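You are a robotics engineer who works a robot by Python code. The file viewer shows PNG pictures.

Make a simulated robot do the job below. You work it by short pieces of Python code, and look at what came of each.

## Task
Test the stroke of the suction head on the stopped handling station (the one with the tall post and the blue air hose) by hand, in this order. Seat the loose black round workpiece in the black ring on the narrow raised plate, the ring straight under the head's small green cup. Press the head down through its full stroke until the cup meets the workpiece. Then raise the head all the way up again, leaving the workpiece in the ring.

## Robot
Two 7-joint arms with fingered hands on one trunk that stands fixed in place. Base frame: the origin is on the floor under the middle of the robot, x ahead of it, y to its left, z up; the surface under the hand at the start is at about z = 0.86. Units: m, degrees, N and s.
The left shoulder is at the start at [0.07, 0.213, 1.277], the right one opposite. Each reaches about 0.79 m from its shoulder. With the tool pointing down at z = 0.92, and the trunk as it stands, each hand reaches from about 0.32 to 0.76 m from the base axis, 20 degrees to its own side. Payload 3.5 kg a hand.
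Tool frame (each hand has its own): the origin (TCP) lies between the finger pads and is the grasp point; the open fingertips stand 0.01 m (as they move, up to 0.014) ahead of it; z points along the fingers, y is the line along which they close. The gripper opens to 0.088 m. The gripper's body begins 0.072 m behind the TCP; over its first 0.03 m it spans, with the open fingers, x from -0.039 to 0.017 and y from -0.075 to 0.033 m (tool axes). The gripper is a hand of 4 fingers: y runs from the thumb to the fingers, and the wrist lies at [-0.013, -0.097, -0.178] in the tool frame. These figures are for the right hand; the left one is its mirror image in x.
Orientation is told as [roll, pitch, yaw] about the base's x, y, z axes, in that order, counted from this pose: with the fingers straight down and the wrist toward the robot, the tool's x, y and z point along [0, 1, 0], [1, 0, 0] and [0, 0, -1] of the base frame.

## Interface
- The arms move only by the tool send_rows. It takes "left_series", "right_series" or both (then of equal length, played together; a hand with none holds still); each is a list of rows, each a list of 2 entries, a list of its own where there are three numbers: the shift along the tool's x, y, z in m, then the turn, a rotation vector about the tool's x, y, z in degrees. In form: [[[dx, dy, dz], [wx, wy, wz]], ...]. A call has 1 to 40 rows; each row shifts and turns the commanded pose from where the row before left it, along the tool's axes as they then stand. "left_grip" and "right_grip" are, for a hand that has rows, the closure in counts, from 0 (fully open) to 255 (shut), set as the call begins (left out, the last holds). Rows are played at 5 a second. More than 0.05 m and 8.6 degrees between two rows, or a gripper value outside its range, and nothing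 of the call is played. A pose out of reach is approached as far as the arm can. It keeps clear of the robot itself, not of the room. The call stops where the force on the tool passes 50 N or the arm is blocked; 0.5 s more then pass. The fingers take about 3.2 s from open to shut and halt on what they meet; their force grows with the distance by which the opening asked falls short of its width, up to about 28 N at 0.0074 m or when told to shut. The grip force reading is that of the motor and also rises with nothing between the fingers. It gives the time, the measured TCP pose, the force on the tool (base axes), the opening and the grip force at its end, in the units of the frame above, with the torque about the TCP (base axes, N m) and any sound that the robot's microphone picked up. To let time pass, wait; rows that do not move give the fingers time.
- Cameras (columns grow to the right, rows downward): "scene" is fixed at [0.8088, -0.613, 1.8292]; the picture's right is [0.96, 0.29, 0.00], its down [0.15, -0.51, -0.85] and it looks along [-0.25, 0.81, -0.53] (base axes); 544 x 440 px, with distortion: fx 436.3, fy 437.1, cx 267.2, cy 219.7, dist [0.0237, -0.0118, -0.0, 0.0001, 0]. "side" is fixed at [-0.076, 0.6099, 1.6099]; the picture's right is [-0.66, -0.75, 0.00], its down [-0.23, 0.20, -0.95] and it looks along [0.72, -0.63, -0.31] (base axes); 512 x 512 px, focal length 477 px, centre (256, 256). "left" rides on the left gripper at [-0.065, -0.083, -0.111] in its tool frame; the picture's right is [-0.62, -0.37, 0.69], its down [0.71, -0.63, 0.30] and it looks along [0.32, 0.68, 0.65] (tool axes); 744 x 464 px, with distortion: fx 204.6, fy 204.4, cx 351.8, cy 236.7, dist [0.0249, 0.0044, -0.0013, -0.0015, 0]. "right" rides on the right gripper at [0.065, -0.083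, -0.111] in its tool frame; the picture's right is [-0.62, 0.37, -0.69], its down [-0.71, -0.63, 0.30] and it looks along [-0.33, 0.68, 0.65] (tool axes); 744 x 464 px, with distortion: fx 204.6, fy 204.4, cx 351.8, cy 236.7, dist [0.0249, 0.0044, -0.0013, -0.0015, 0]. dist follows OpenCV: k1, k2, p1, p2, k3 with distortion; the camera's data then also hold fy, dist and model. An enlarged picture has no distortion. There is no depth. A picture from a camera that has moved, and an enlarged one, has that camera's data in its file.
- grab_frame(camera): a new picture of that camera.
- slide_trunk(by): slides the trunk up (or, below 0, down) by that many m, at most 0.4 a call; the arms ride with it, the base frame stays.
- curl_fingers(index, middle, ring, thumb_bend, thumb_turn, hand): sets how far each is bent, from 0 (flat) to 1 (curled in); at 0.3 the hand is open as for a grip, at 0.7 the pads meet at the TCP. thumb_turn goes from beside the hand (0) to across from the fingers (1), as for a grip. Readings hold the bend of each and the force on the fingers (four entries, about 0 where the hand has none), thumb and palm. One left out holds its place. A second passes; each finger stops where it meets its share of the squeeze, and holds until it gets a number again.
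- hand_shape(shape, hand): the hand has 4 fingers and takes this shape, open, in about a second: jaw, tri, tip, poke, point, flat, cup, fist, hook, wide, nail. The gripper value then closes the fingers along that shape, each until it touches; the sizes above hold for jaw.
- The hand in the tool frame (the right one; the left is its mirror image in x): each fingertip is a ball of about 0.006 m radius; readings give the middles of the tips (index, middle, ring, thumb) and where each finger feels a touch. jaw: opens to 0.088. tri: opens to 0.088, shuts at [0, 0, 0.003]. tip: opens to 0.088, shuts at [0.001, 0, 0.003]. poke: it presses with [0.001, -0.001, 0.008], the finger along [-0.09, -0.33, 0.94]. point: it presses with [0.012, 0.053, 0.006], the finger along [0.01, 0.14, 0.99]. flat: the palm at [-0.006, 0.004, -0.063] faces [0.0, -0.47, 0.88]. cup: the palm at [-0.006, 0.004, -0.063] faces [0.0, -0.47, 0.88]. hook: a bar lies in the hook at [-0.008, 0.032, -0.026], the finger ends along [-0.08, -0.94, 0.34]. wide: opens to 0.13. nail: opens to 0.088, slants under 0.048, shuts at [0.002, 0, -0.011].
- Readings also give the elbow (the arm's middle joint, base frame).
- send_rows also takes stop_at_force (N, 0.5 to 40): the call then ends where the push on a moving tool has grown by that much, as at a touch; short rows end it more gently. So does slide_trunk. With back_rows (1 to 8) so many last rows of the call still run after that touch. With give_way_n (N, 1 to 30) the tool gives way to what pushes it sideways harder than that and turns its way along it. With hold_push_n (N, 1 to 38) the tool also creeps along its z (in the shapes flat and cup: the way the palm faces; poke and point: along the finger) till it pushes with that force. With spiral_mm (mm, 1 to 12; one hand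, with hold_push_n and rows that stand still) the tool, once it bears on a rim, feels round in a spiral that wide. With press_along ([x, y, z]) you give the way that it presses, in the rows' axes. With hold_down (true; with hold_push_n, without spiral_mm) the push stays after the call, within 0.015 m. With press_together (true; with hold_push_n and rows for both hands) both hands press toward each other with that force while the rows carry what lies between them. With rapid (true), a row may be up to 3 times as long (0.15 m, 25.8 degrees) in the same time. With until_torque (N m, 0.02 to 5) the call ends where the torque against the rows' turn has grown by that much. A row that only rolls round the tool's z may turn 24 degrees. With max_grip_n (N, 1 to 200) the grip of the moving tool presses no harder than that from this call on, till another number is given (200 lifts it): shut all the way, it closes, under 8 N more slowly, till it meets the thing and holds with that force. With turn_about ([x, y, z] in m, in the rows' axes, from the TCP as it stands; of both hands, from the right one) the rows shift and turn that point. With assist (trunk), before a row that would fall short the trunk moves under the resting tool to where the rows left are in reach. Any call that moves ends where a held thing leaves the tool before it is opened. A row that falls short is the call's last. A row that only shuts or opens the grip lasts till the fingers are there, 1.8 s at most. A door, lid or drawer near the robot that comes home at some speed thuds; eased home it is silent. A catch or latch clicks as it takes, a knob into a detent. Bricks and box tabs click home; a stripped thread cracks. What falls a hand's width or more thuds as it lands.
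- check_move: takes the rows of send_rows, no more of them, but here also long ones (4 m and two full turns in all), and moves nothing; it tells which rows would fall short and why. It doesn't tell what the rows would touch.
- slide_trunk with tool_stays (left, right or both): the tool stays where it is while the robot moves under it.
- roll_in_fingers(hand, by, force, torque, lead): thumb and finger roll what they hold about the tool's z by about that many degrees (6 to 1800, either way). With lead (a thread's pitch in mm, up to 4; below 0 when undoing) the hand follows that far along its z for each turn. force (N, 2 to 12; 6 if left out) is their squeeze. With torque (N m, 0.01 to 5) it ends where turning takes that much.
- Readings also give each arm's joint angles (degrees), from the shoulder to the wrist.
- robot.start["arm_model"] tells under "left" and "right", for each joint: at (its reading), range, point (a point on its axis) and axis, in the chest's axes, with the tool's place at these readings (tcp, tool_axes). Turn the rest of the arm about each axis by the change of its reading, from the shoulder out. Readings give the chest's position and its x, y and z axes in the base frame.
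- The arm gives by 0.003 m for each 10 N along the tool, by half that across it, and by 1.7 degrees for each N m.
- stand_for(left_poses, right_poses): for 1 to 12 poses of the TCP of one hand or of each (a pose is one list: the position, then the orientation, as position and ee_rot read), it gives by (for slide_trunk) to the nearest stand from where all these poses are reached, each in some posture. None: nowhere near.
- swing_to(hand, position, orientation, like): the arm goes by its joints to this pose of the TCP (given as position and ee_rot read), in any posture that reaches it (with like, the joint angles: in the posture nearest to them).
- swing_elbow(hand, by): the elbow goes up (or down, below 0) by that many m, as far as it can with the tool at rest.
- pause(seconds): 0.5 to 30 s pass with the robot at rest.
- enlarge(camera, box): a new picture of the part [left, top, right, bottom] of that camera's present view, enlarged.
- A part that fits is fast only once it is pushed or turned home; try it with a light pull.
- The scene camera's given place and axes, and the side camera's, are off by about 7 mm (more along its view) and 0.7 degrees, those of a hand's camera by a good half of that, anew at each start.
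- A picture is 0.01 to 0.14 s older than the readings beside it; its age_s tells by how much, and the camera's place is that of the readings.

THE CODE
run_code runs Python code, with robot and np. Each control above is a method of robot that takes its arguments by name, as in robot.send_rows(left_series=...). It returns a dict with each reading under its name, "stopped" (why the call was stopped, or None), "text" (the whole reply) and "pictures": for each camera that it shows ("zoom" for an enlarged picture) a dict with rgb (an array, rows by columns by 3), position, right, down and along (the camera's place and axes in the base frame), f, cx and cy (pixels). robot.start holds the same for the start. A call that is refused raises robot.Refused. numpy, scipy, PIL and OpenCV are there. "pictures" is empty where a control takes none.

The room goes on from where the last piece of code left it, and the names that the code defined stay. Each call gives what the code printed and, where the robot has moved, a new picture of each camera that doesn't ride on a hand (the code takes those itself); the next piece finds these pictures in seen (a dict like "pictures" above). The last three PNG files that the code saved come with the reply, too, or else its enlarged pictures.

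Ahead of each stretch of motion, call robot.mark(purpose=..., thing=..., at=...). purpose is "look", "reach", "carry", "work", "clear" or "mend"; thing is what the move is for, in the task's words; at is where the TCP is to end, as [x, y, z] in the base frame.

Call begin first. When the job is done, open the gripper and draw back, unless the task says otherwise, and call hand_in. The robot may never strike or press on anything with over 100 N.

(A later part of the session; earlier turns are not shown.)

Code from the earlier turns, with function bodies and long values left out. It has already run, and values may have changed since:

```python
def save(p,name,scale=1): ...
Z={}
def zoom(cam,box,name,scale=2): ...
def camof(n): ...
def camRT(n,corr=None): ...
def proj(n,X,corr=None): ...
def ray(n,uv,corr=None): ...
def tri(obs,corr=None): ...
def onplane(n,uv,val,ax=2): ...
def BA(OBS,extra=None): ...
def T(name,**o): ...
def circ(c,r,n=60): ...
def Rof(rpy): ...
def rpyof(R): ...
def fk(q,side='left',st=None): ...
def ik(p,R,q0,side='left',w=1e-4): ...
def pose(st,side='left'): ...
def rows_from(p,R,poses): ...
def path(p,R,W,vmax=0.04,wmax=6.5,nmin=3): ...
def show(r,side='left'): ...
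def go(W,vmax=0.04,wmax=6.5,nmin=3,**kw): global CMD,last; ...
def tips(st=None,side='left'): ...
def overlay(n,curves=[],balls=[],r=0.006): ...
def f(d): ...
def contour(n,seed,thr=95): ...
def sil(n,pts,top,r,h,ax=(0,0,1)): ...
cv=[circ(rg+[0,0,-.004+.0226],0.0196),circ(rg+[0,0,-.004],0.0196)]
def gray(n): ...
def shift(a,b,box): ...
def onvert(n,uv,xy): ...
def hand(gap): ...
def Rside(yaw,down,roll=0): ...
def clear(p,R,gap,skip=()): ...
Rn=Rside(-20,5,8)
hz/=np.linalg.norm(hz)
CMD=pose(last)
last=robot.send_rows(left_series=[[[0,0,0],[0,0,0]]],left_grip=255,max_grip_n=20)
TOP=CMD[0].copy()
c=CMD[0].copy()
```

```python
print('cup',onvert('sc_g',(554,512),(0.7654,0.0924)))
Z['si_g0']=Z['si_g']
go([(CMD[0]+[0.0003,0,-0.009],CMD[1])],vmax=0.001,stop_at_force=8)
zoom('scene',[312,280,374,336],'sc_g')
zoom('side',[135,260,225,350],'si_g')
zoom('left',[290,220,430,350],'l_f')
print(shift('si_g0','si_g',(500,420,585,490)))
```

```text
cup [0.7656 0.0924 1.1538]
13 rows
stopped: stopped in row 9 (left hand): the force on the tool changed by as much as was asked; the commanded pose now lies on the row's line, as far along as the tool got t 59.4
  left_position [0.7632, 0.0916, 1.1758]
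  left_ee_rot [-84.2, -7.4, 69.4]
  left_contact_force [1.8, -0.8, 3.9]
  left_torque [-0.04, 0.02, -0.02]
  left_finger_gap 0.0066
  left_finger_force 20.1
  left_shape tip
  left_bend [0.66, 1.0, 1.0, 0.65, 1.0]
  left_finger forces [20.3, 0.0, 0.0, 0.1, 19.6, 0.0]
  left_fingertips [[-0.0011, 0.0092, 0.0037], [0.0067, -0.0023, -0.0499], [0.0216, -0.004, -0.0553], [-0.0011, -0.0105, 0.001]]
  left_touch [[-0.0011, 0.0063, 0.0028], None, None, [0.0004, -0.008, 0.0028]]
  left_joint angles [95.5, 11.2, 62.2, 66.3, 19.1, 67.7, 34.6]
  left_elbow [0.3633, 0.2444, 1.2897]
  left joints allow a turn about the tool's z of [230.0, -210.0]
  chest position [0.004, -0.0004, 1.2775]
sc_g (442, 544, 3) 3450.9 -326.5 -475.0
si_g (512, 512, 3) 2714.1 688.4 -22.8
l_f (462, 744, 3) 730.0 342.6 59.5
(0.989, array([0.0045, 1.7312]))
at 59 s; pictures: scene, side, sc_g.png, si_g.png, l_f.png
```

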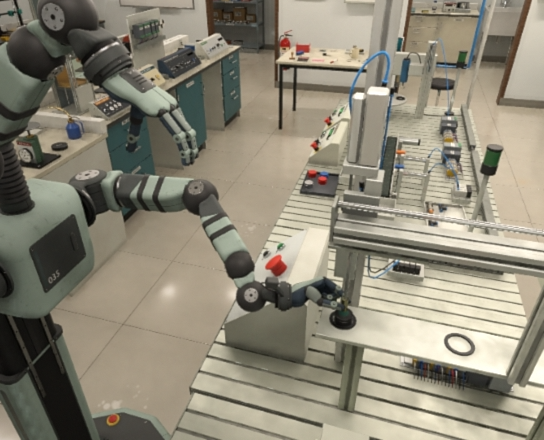

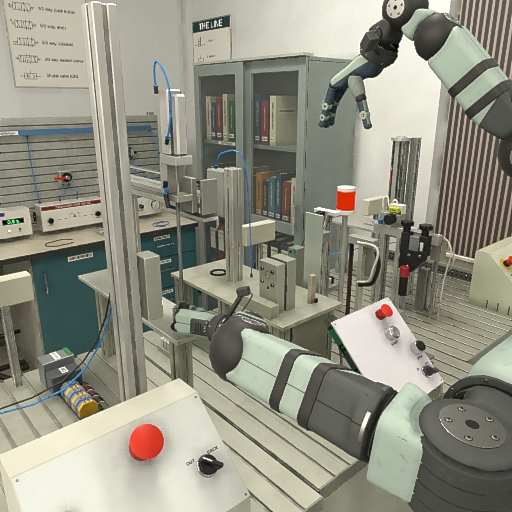

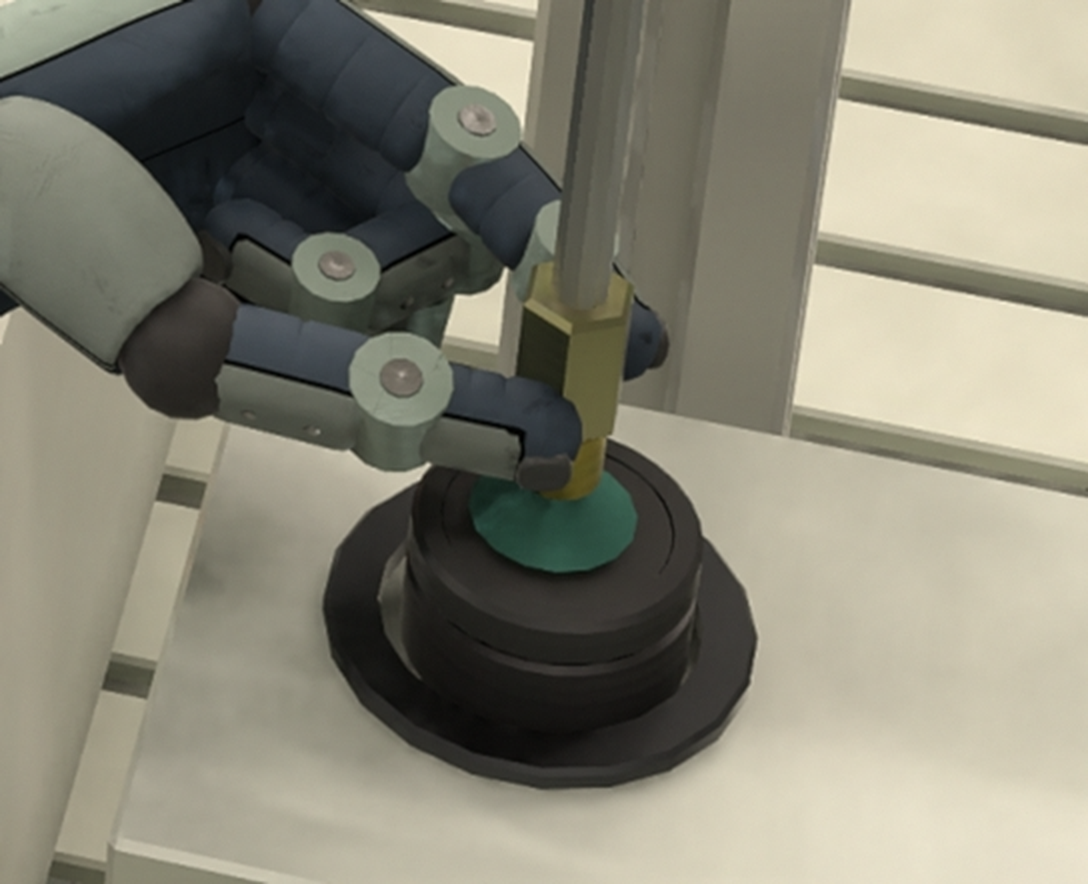

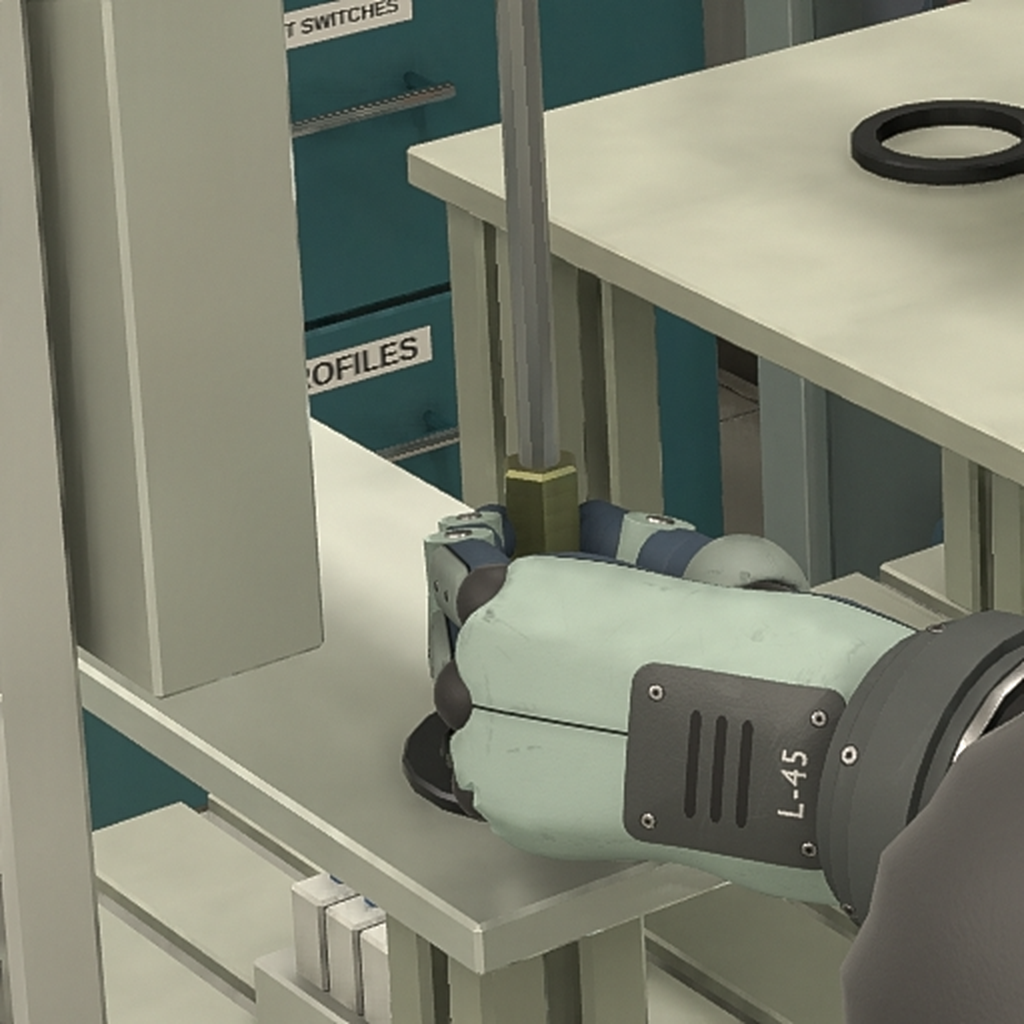

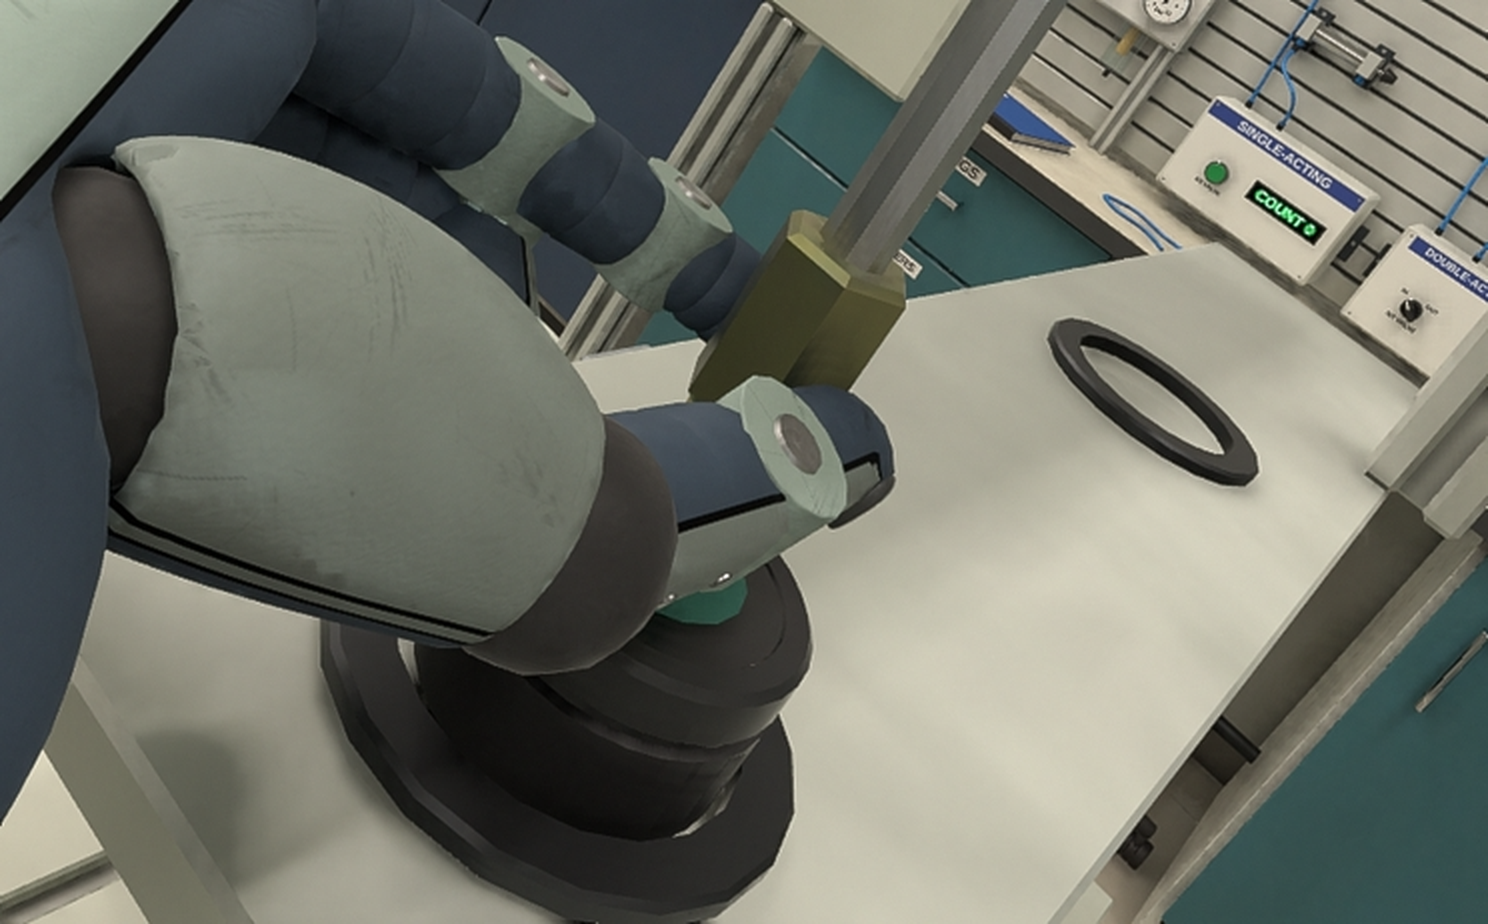

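```python
robot.mark(purpose='work',thing='suction head, raised all the way up',at=[0.764,0.09,1.379])
c=CMD[0].copy()
go([(c+[-0.0025,0.001,0.188],CMD[1])],vmax=0.01)
if last['stopped'] is None and last['left_finger_gap']>0.004:
    go([(CMD[0]+[0,0,0.028],CMD[1])],vmax=0.002,stop_at_force=8)
zoom('side',[140,140,240,240],'si_h3')
zoom('left',[310,200,430,310],'l_f')
zoom('scene',[312,282,374,336],'sc_c'); overlay('sc_c',cv)
```

```text
22 rows
stopped: None t 64.2
  left_position [0.7636, 0.0908, 1.3626]
  left_ee_rot [-83.6, -7.6, 69.0]
  left_contact_force [5.4, -0.4, -0.6]
  left_torque [-0.07, 0.04, 0.0]
  left_finger_gap 0.0066
  left_finger_force 19.9
  left_shape tip
  left_bend [0.66, 1.0, 1.0, 0.65, 1.0]
  left_finger forces [19.4, 0.0, 0.0, 0.0, 18.5, 0.0]
  left_fingertips [[-0.0011, 0.0092, 0.0037], [0.0067, -0.0023, -0.0499], [0.0216, -0.004, -0.0553], [-0.0001, -0.0115, 0.0019]]
  left_touch [[-0.0008, 0.0057, 0.0043], None, None, [0.0002, -0.0077, 0.0028]]
  left_joint angles [108.1, 14.4, 84.6, 65.9, 39.5, 61.4, 26.4]
  left_elbow [0.3477, 0.2581, 1.3663]
  left joints allow a turn about the tool's z of [290.0, -80.0]
  chest position [0.0067, -0.001, 1.2775]
18 rows
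stopped: stopped in row 15 (left hand): the force on the tool changed by as much as was asked; the commanded pose now lies on the row's line, as far along as the tool got t 67.8
  left_position [0.7638, 0.091, 1.3794]
  left_ee_rot [-83.7, -7.6, 69.0]
  left_contact_force [1.3, 0.5, -9.1]
  left_torque [-0.07, 0.0, -0.02]
  left_finger_gap 0.0063
  left_finger_force 20.6
  left_shape tip
  left_bend [0.66, 1.0, 1.0, 0.65, 1.0]
  left_finger forces [18.3, 0.0, 0.0, 0.0, 17.7, 0.0]
  left_fingertips [[-0.0011, 0.0092, 0.0037], [0.0067, -0.0023, -0.0499], [0.0216, -0.004, -0.0553], [-0.0001, -0.0115, 0.0019]]
  left_touch [[-0.0012, 0.006, 0.0033], None, None, [0.0012, -0.0073, 0.0037]]
  left_joint angles [109.3, 13.6, 86.0, 64.1, 40.8, 60.3, 25.6]
  left_elbow [0.3443, 0.2553, 1.3714]
  left joints allow a turn about the tool's z of [240.0, -70.0]
  chest position [0.0061, 0.0004, 1.2767]
si_h3 (512, 512, 3) 2442.7 593.9 593.9
l_f (462, 744, 3) 859.9 295.6 153.9
sc_c (442, 544, 3) 3580.6 -349.0 -509.5
at 68 s; pictures: scene, side, si_h3.png, l_f.png, sc_c.png
```

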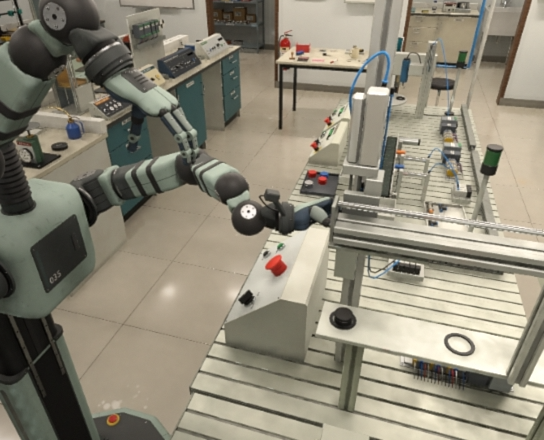

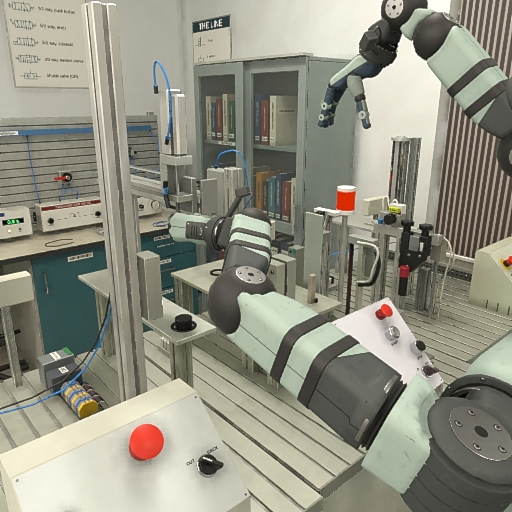

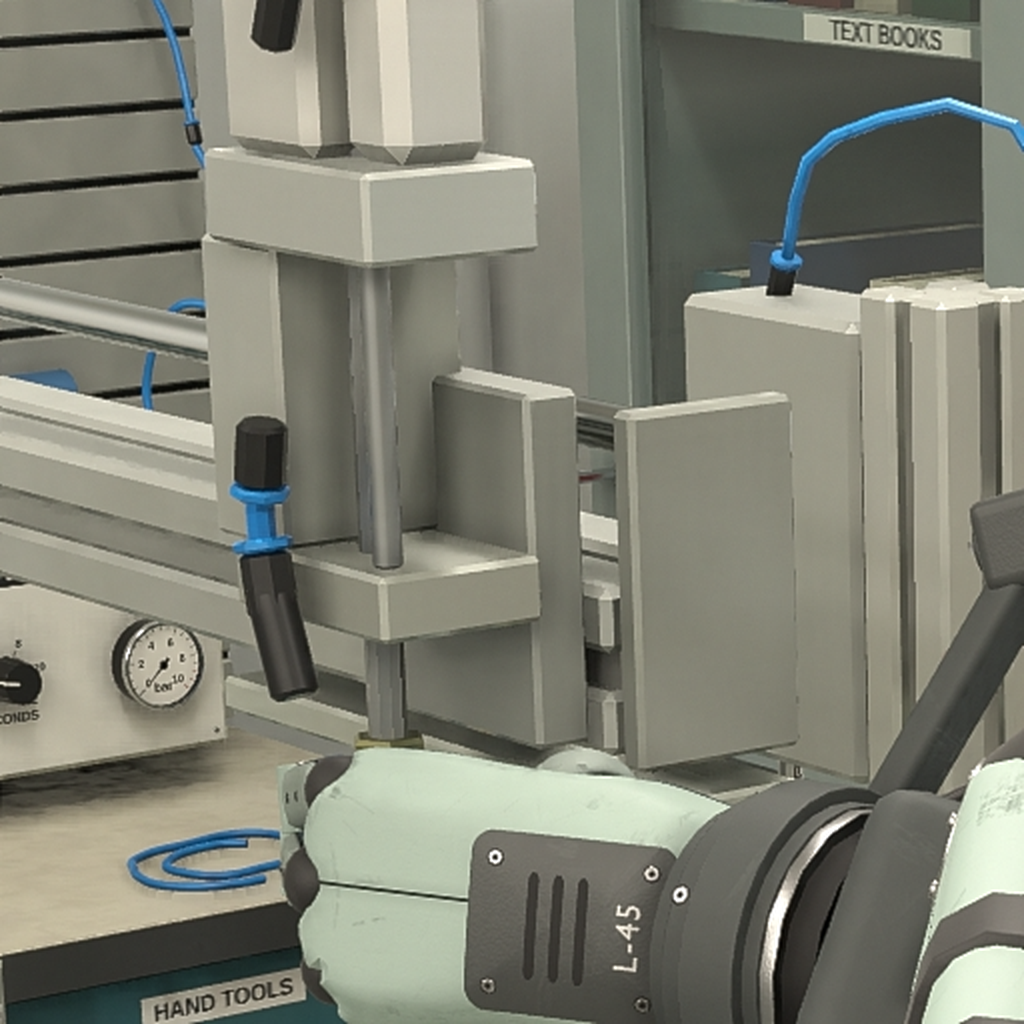

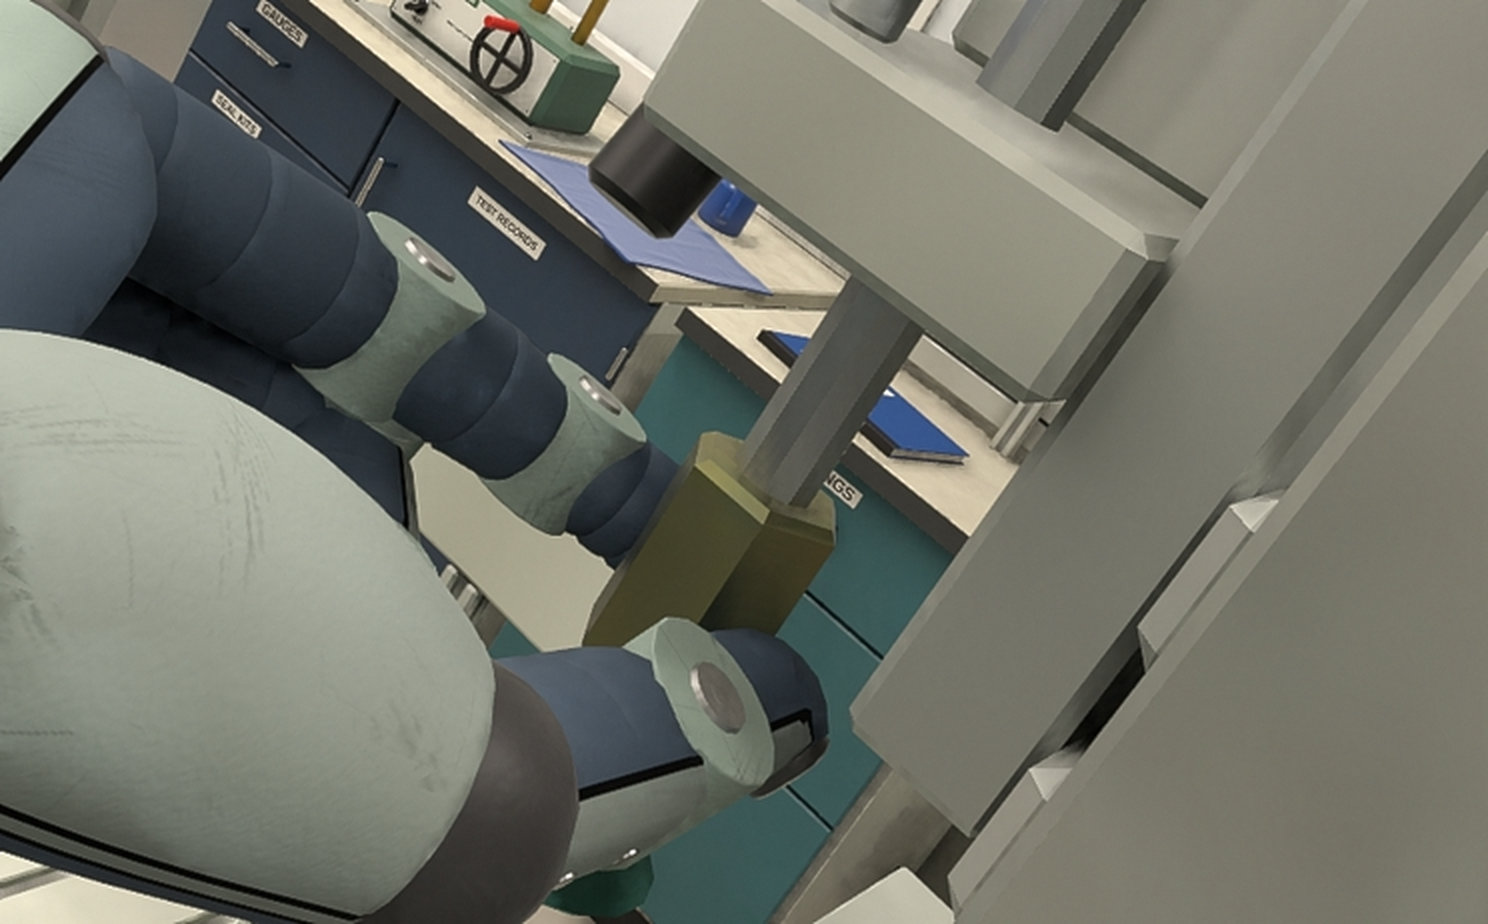

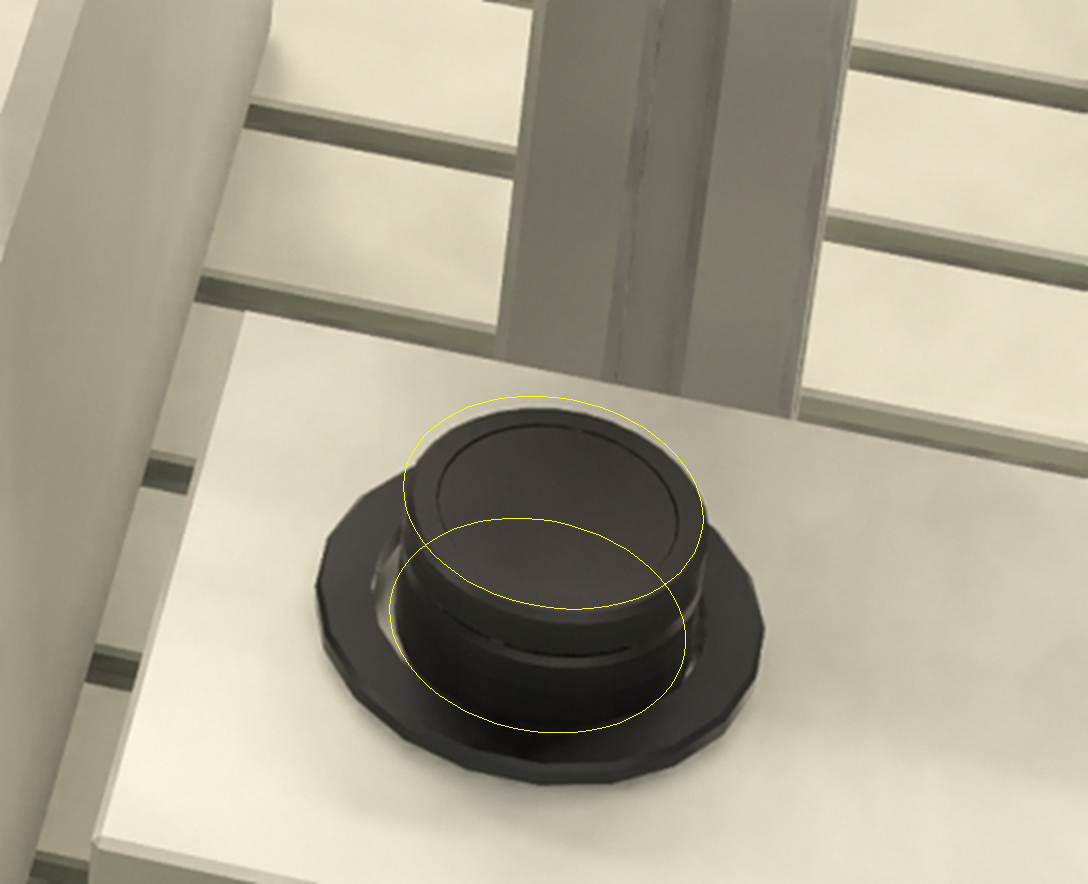

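```python
end=CMD[0]-hz*0.06+[-0.09,0,-0.002]
robot.mark(purpose='clear',thing='suction head',at=list(map(float,end)))
last=robot.send_rows(left_series=[[[0,0,0],[0,0,0]]],left_grip=184); show(last)
assert last['left_finger_gap']>0.018
go([(CMD[0]-hz*0.05+[0,0,-0.002],CMD[1]),(end,CMD[1])],vmax=0.02)
zoom('side',[140,140,240,240],'si_h3')
zoom('right',[215,75,315,200],'r_f')
zoom('scene',[312,282,374,336],'sc_c')
for nm,b in dict(nut=(345,715,440,800),ub=(300,160,545,280)).items(): print(nm,shift('si_head2','si_h3',b))
```

```text
stopped: None t 69.9
  left_position [0.7625, 0.0901, 1.3798]
  left_ee_rot [-83.6, -7.6, 69.1]
  left_contact_force [0.3, 0.0, 1.0]
  left_mean force [0.22, -0.22, -2.0]
  left_torque [-0.01, 0.02, -0.01]
  left_finger_gap 0.0235
  left_finger_force 0.1
  left_shape tip
  left_bend [0.57, 0.93, 0.95, 0.58, 1.0]
  left_finger forces [0.0, 0.1, 0.1, 0.0, 0.0, 0.0]
  left_fingertips [[0.0007, 0.0187, 0.0041], [0.0067, -0.0036, -0.0398], [0.0211, -0.0057, -0.0462], [0.0002, -0.0185, 0.0021]]
  left_joint angles [109.3, 13.4, 85.6, 63.6, 40.3, 59.9, 25.3]
  left_elbow [0.3488, 0.2545, 1.3729]
  left joints allow a turn about the tool's z of [240.0, -70.0]
  chest position [0.0048, 0.0008, 1.2772]
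11 rows
stopped: None t 72.7
  left_position [0.614, 0.111, 1.379]
  left_ee_rot [-83.6, -7.7, 69.0]
  left_contact_force [0.0, -0.6, 0.7]
  left_torque [-0.03, 0.03, -0.03]
  left_finger_gap 0.0234
  left_finger_force 0.1
  left_shape tip
  left_bend [0.57, 0.93, 0.95, 0.58, 1.0]
  left_finger forces [0.0, 0.0, 0.1, 0.0, 0.0, 0.0]
  left_fingertips [[0.0007, 0.0187, 0.0041], [0.0067, -0.0036, -0.0398], [0.0211, -0.0057, -0.0462], [0.0002, -0.0185, 0.0021]]
  left_joint angles [72.2, 15.8, 147.6, 107.9, 67.2, 101.1, 3.0]
  left_elbow [0.3523, 0.2788, 1.2131]
  left joints allow a turn about the tool's z of [20.0, 0.0]
  chest position [0.0045, 0.0008, 1.2772]
si_h3 (512, 512, 3) 2442.7 593.9 593.9
r_f (462, 744, 3) 772.1 693.6 597.9
sc_c (442, 544, 3) 3580.6 -349.0 -509.5
nut (0.998, array([0.0032, 0.0658]))
ub (0.997, array([-0.0138,  0.0352]))
at 73 s; pictures: scene, side, si_h3.png, r_f.png, sc_c.png
```

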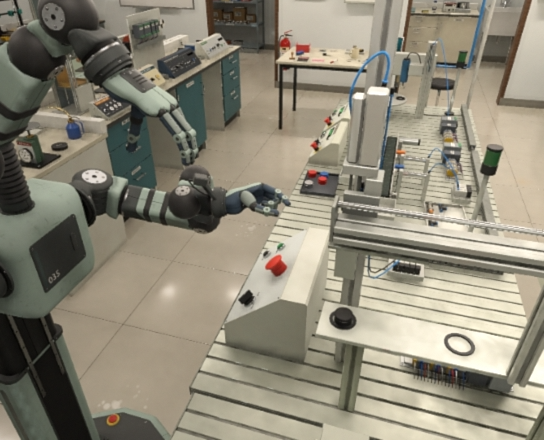

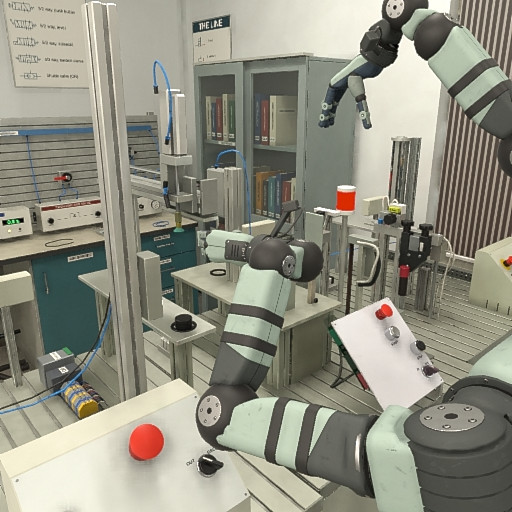

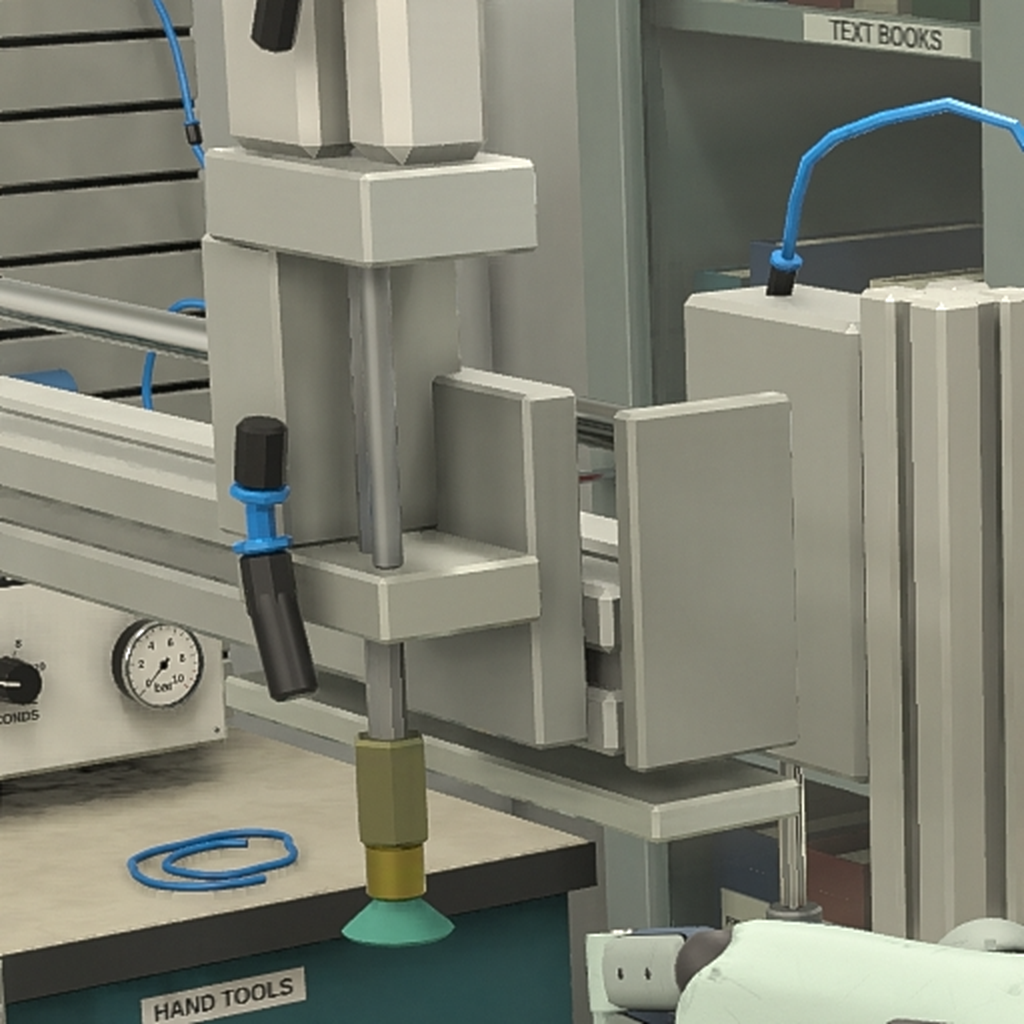

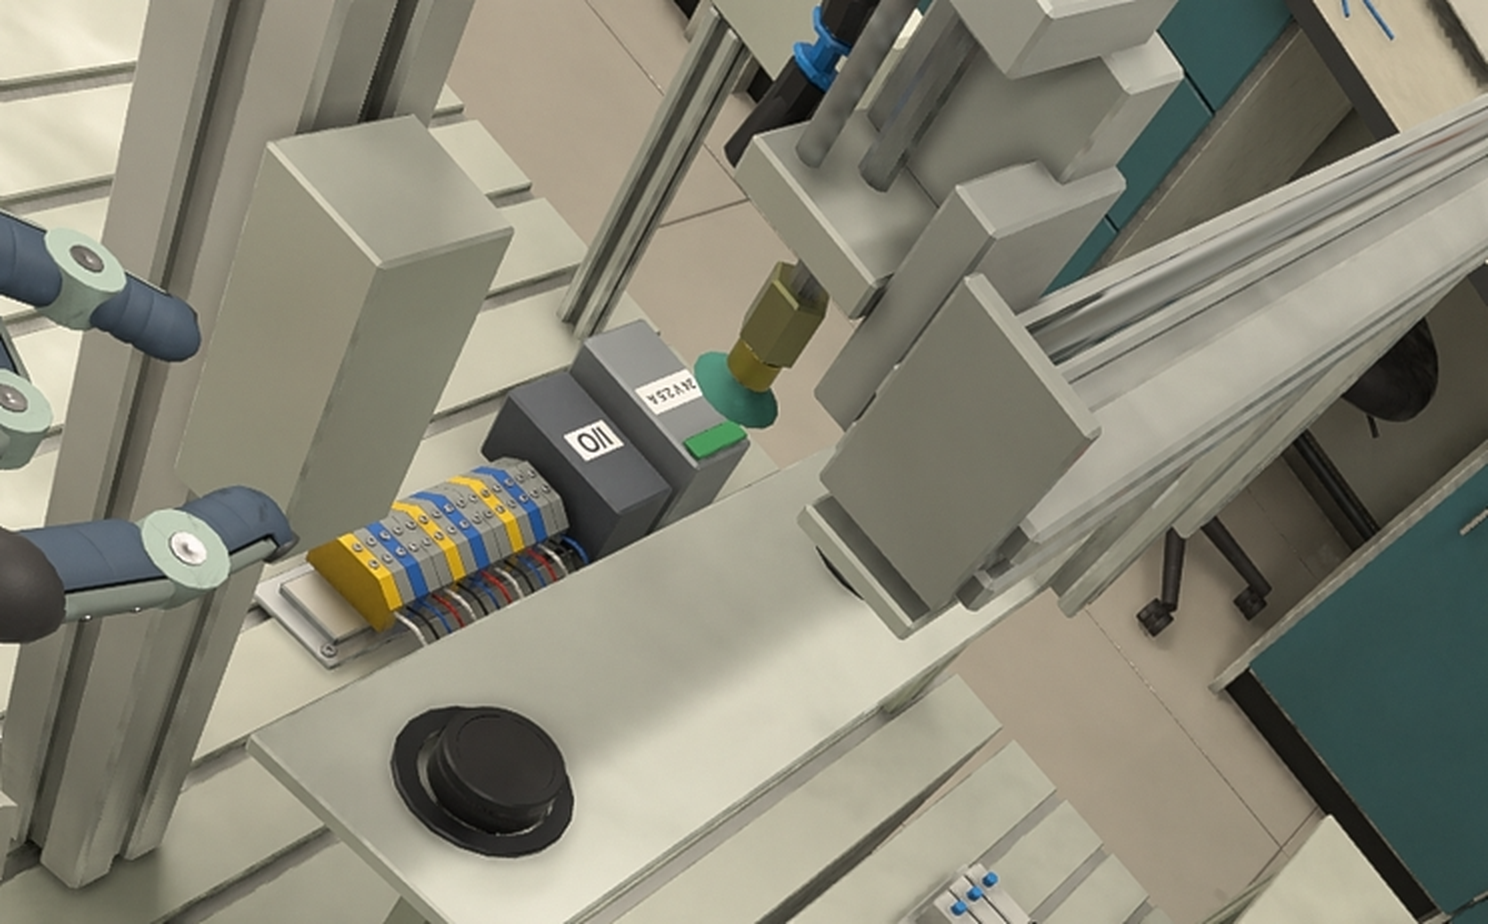

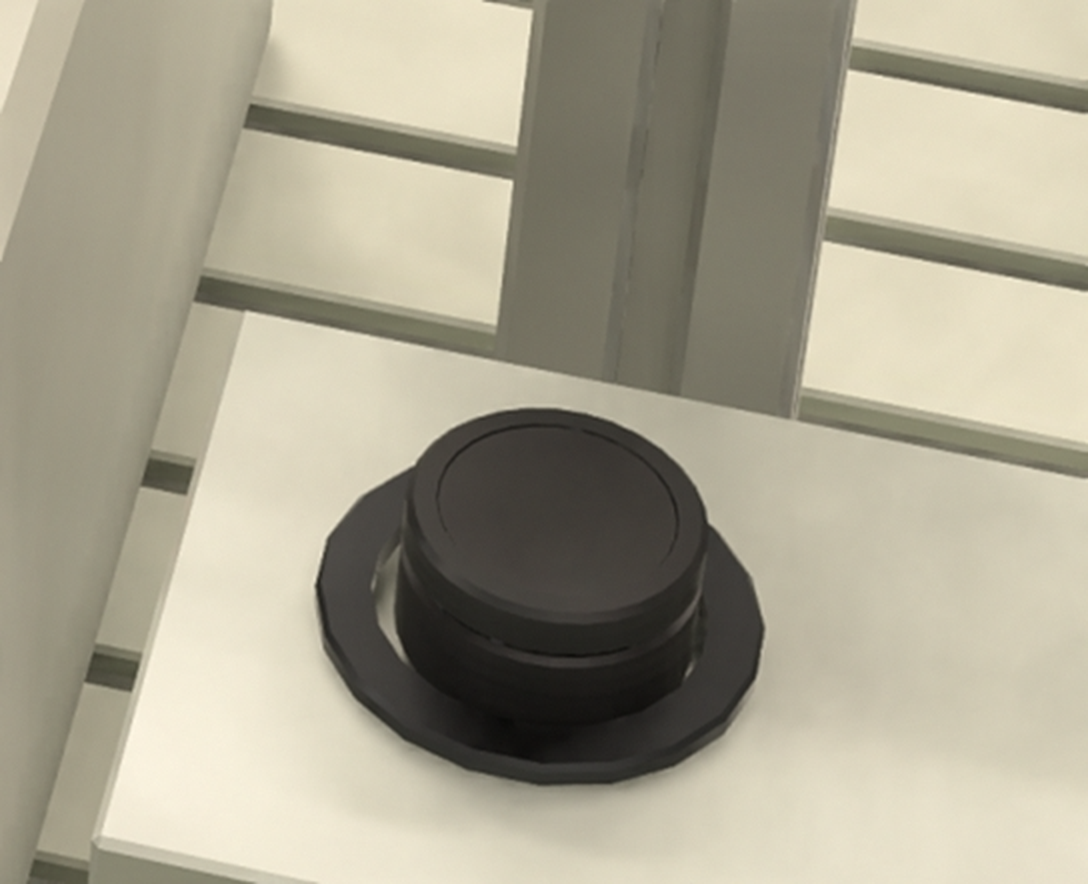

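```python
last=robot.send_rows(left_series=[[[0,0,0],[0,0,0]]],left_grip=0); print(last['stopped'],last['left_finger_gap'])
zoom('scene',[240,290,390,410],'sc_end')
zoom('side',[120,290,300,480],'si_end')
zoom('side',[140,140,240,240],'si_h3'); print(shift('si_head2','si_h3',(345,715,440,800)))
```

```text
None 0.0792
sc_end (442, 544, 3) 1585.5 98.7 -250.3
si_end (512, 512, 3) 1285.6 380.0 -91.6
si_h3 (512, 512, 3) 2442.7 593.9 593.9
(0.998, array([-0.003 ,  0.0663]))
at 76 s; pictures: scene, side, sc_end.png, si_end.png, si_h3.png
```

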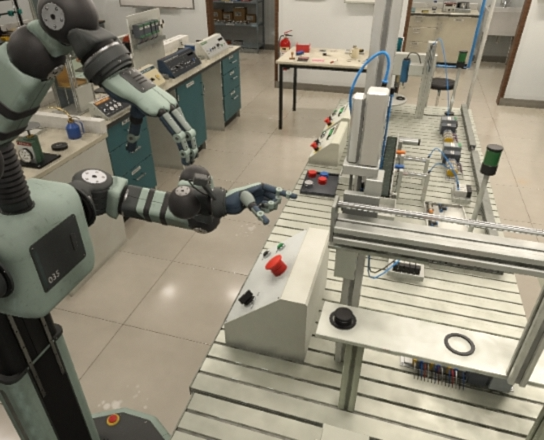

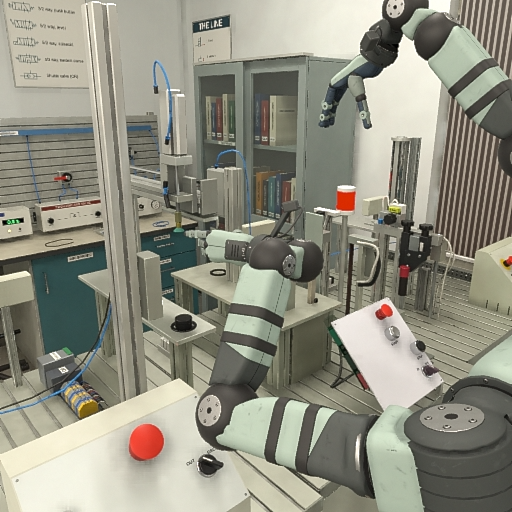

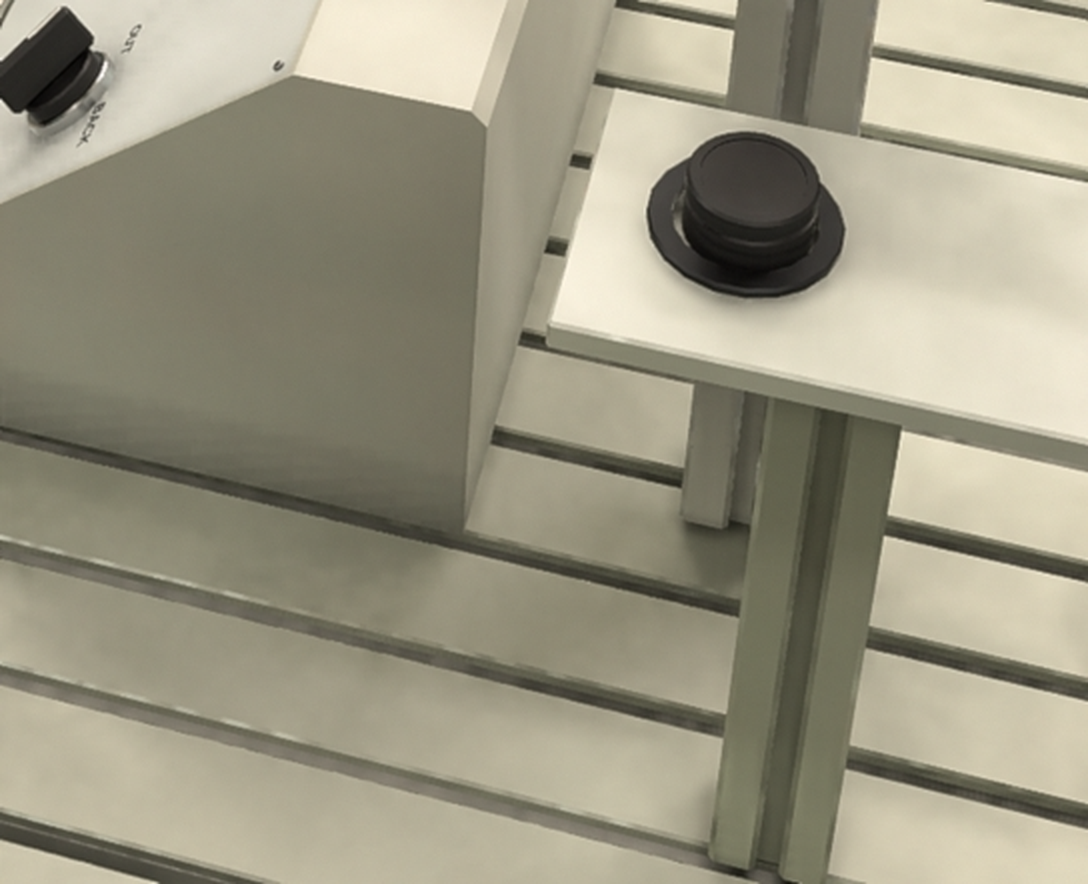

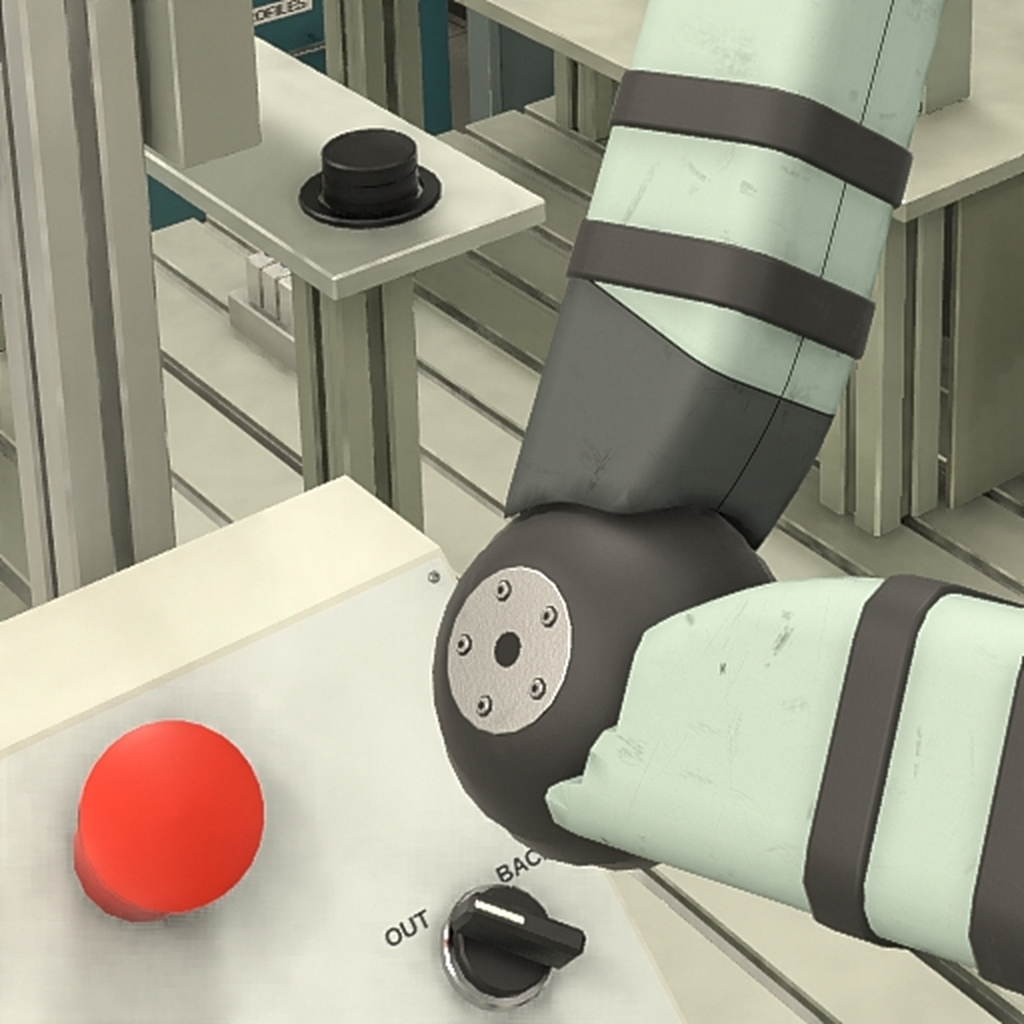

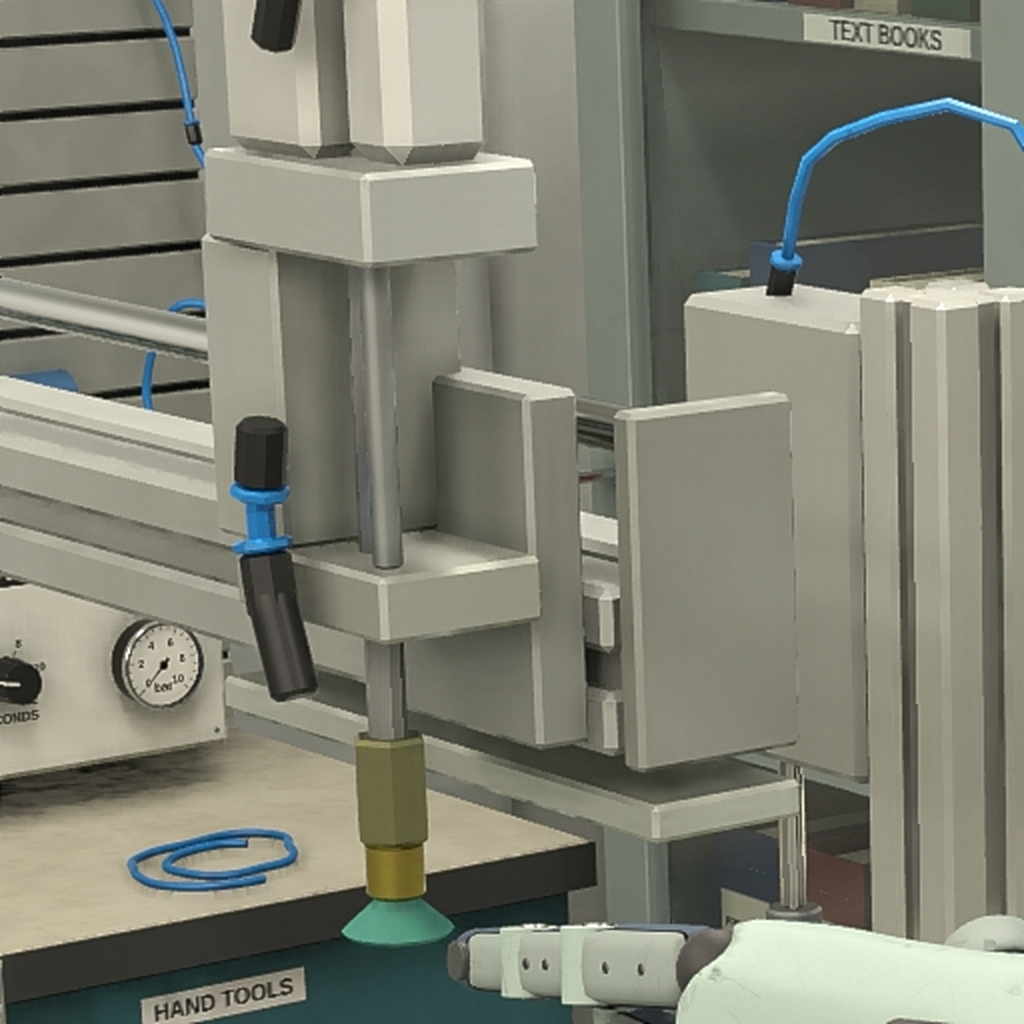

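Request:
hand_in()

```text
Handed in.
```

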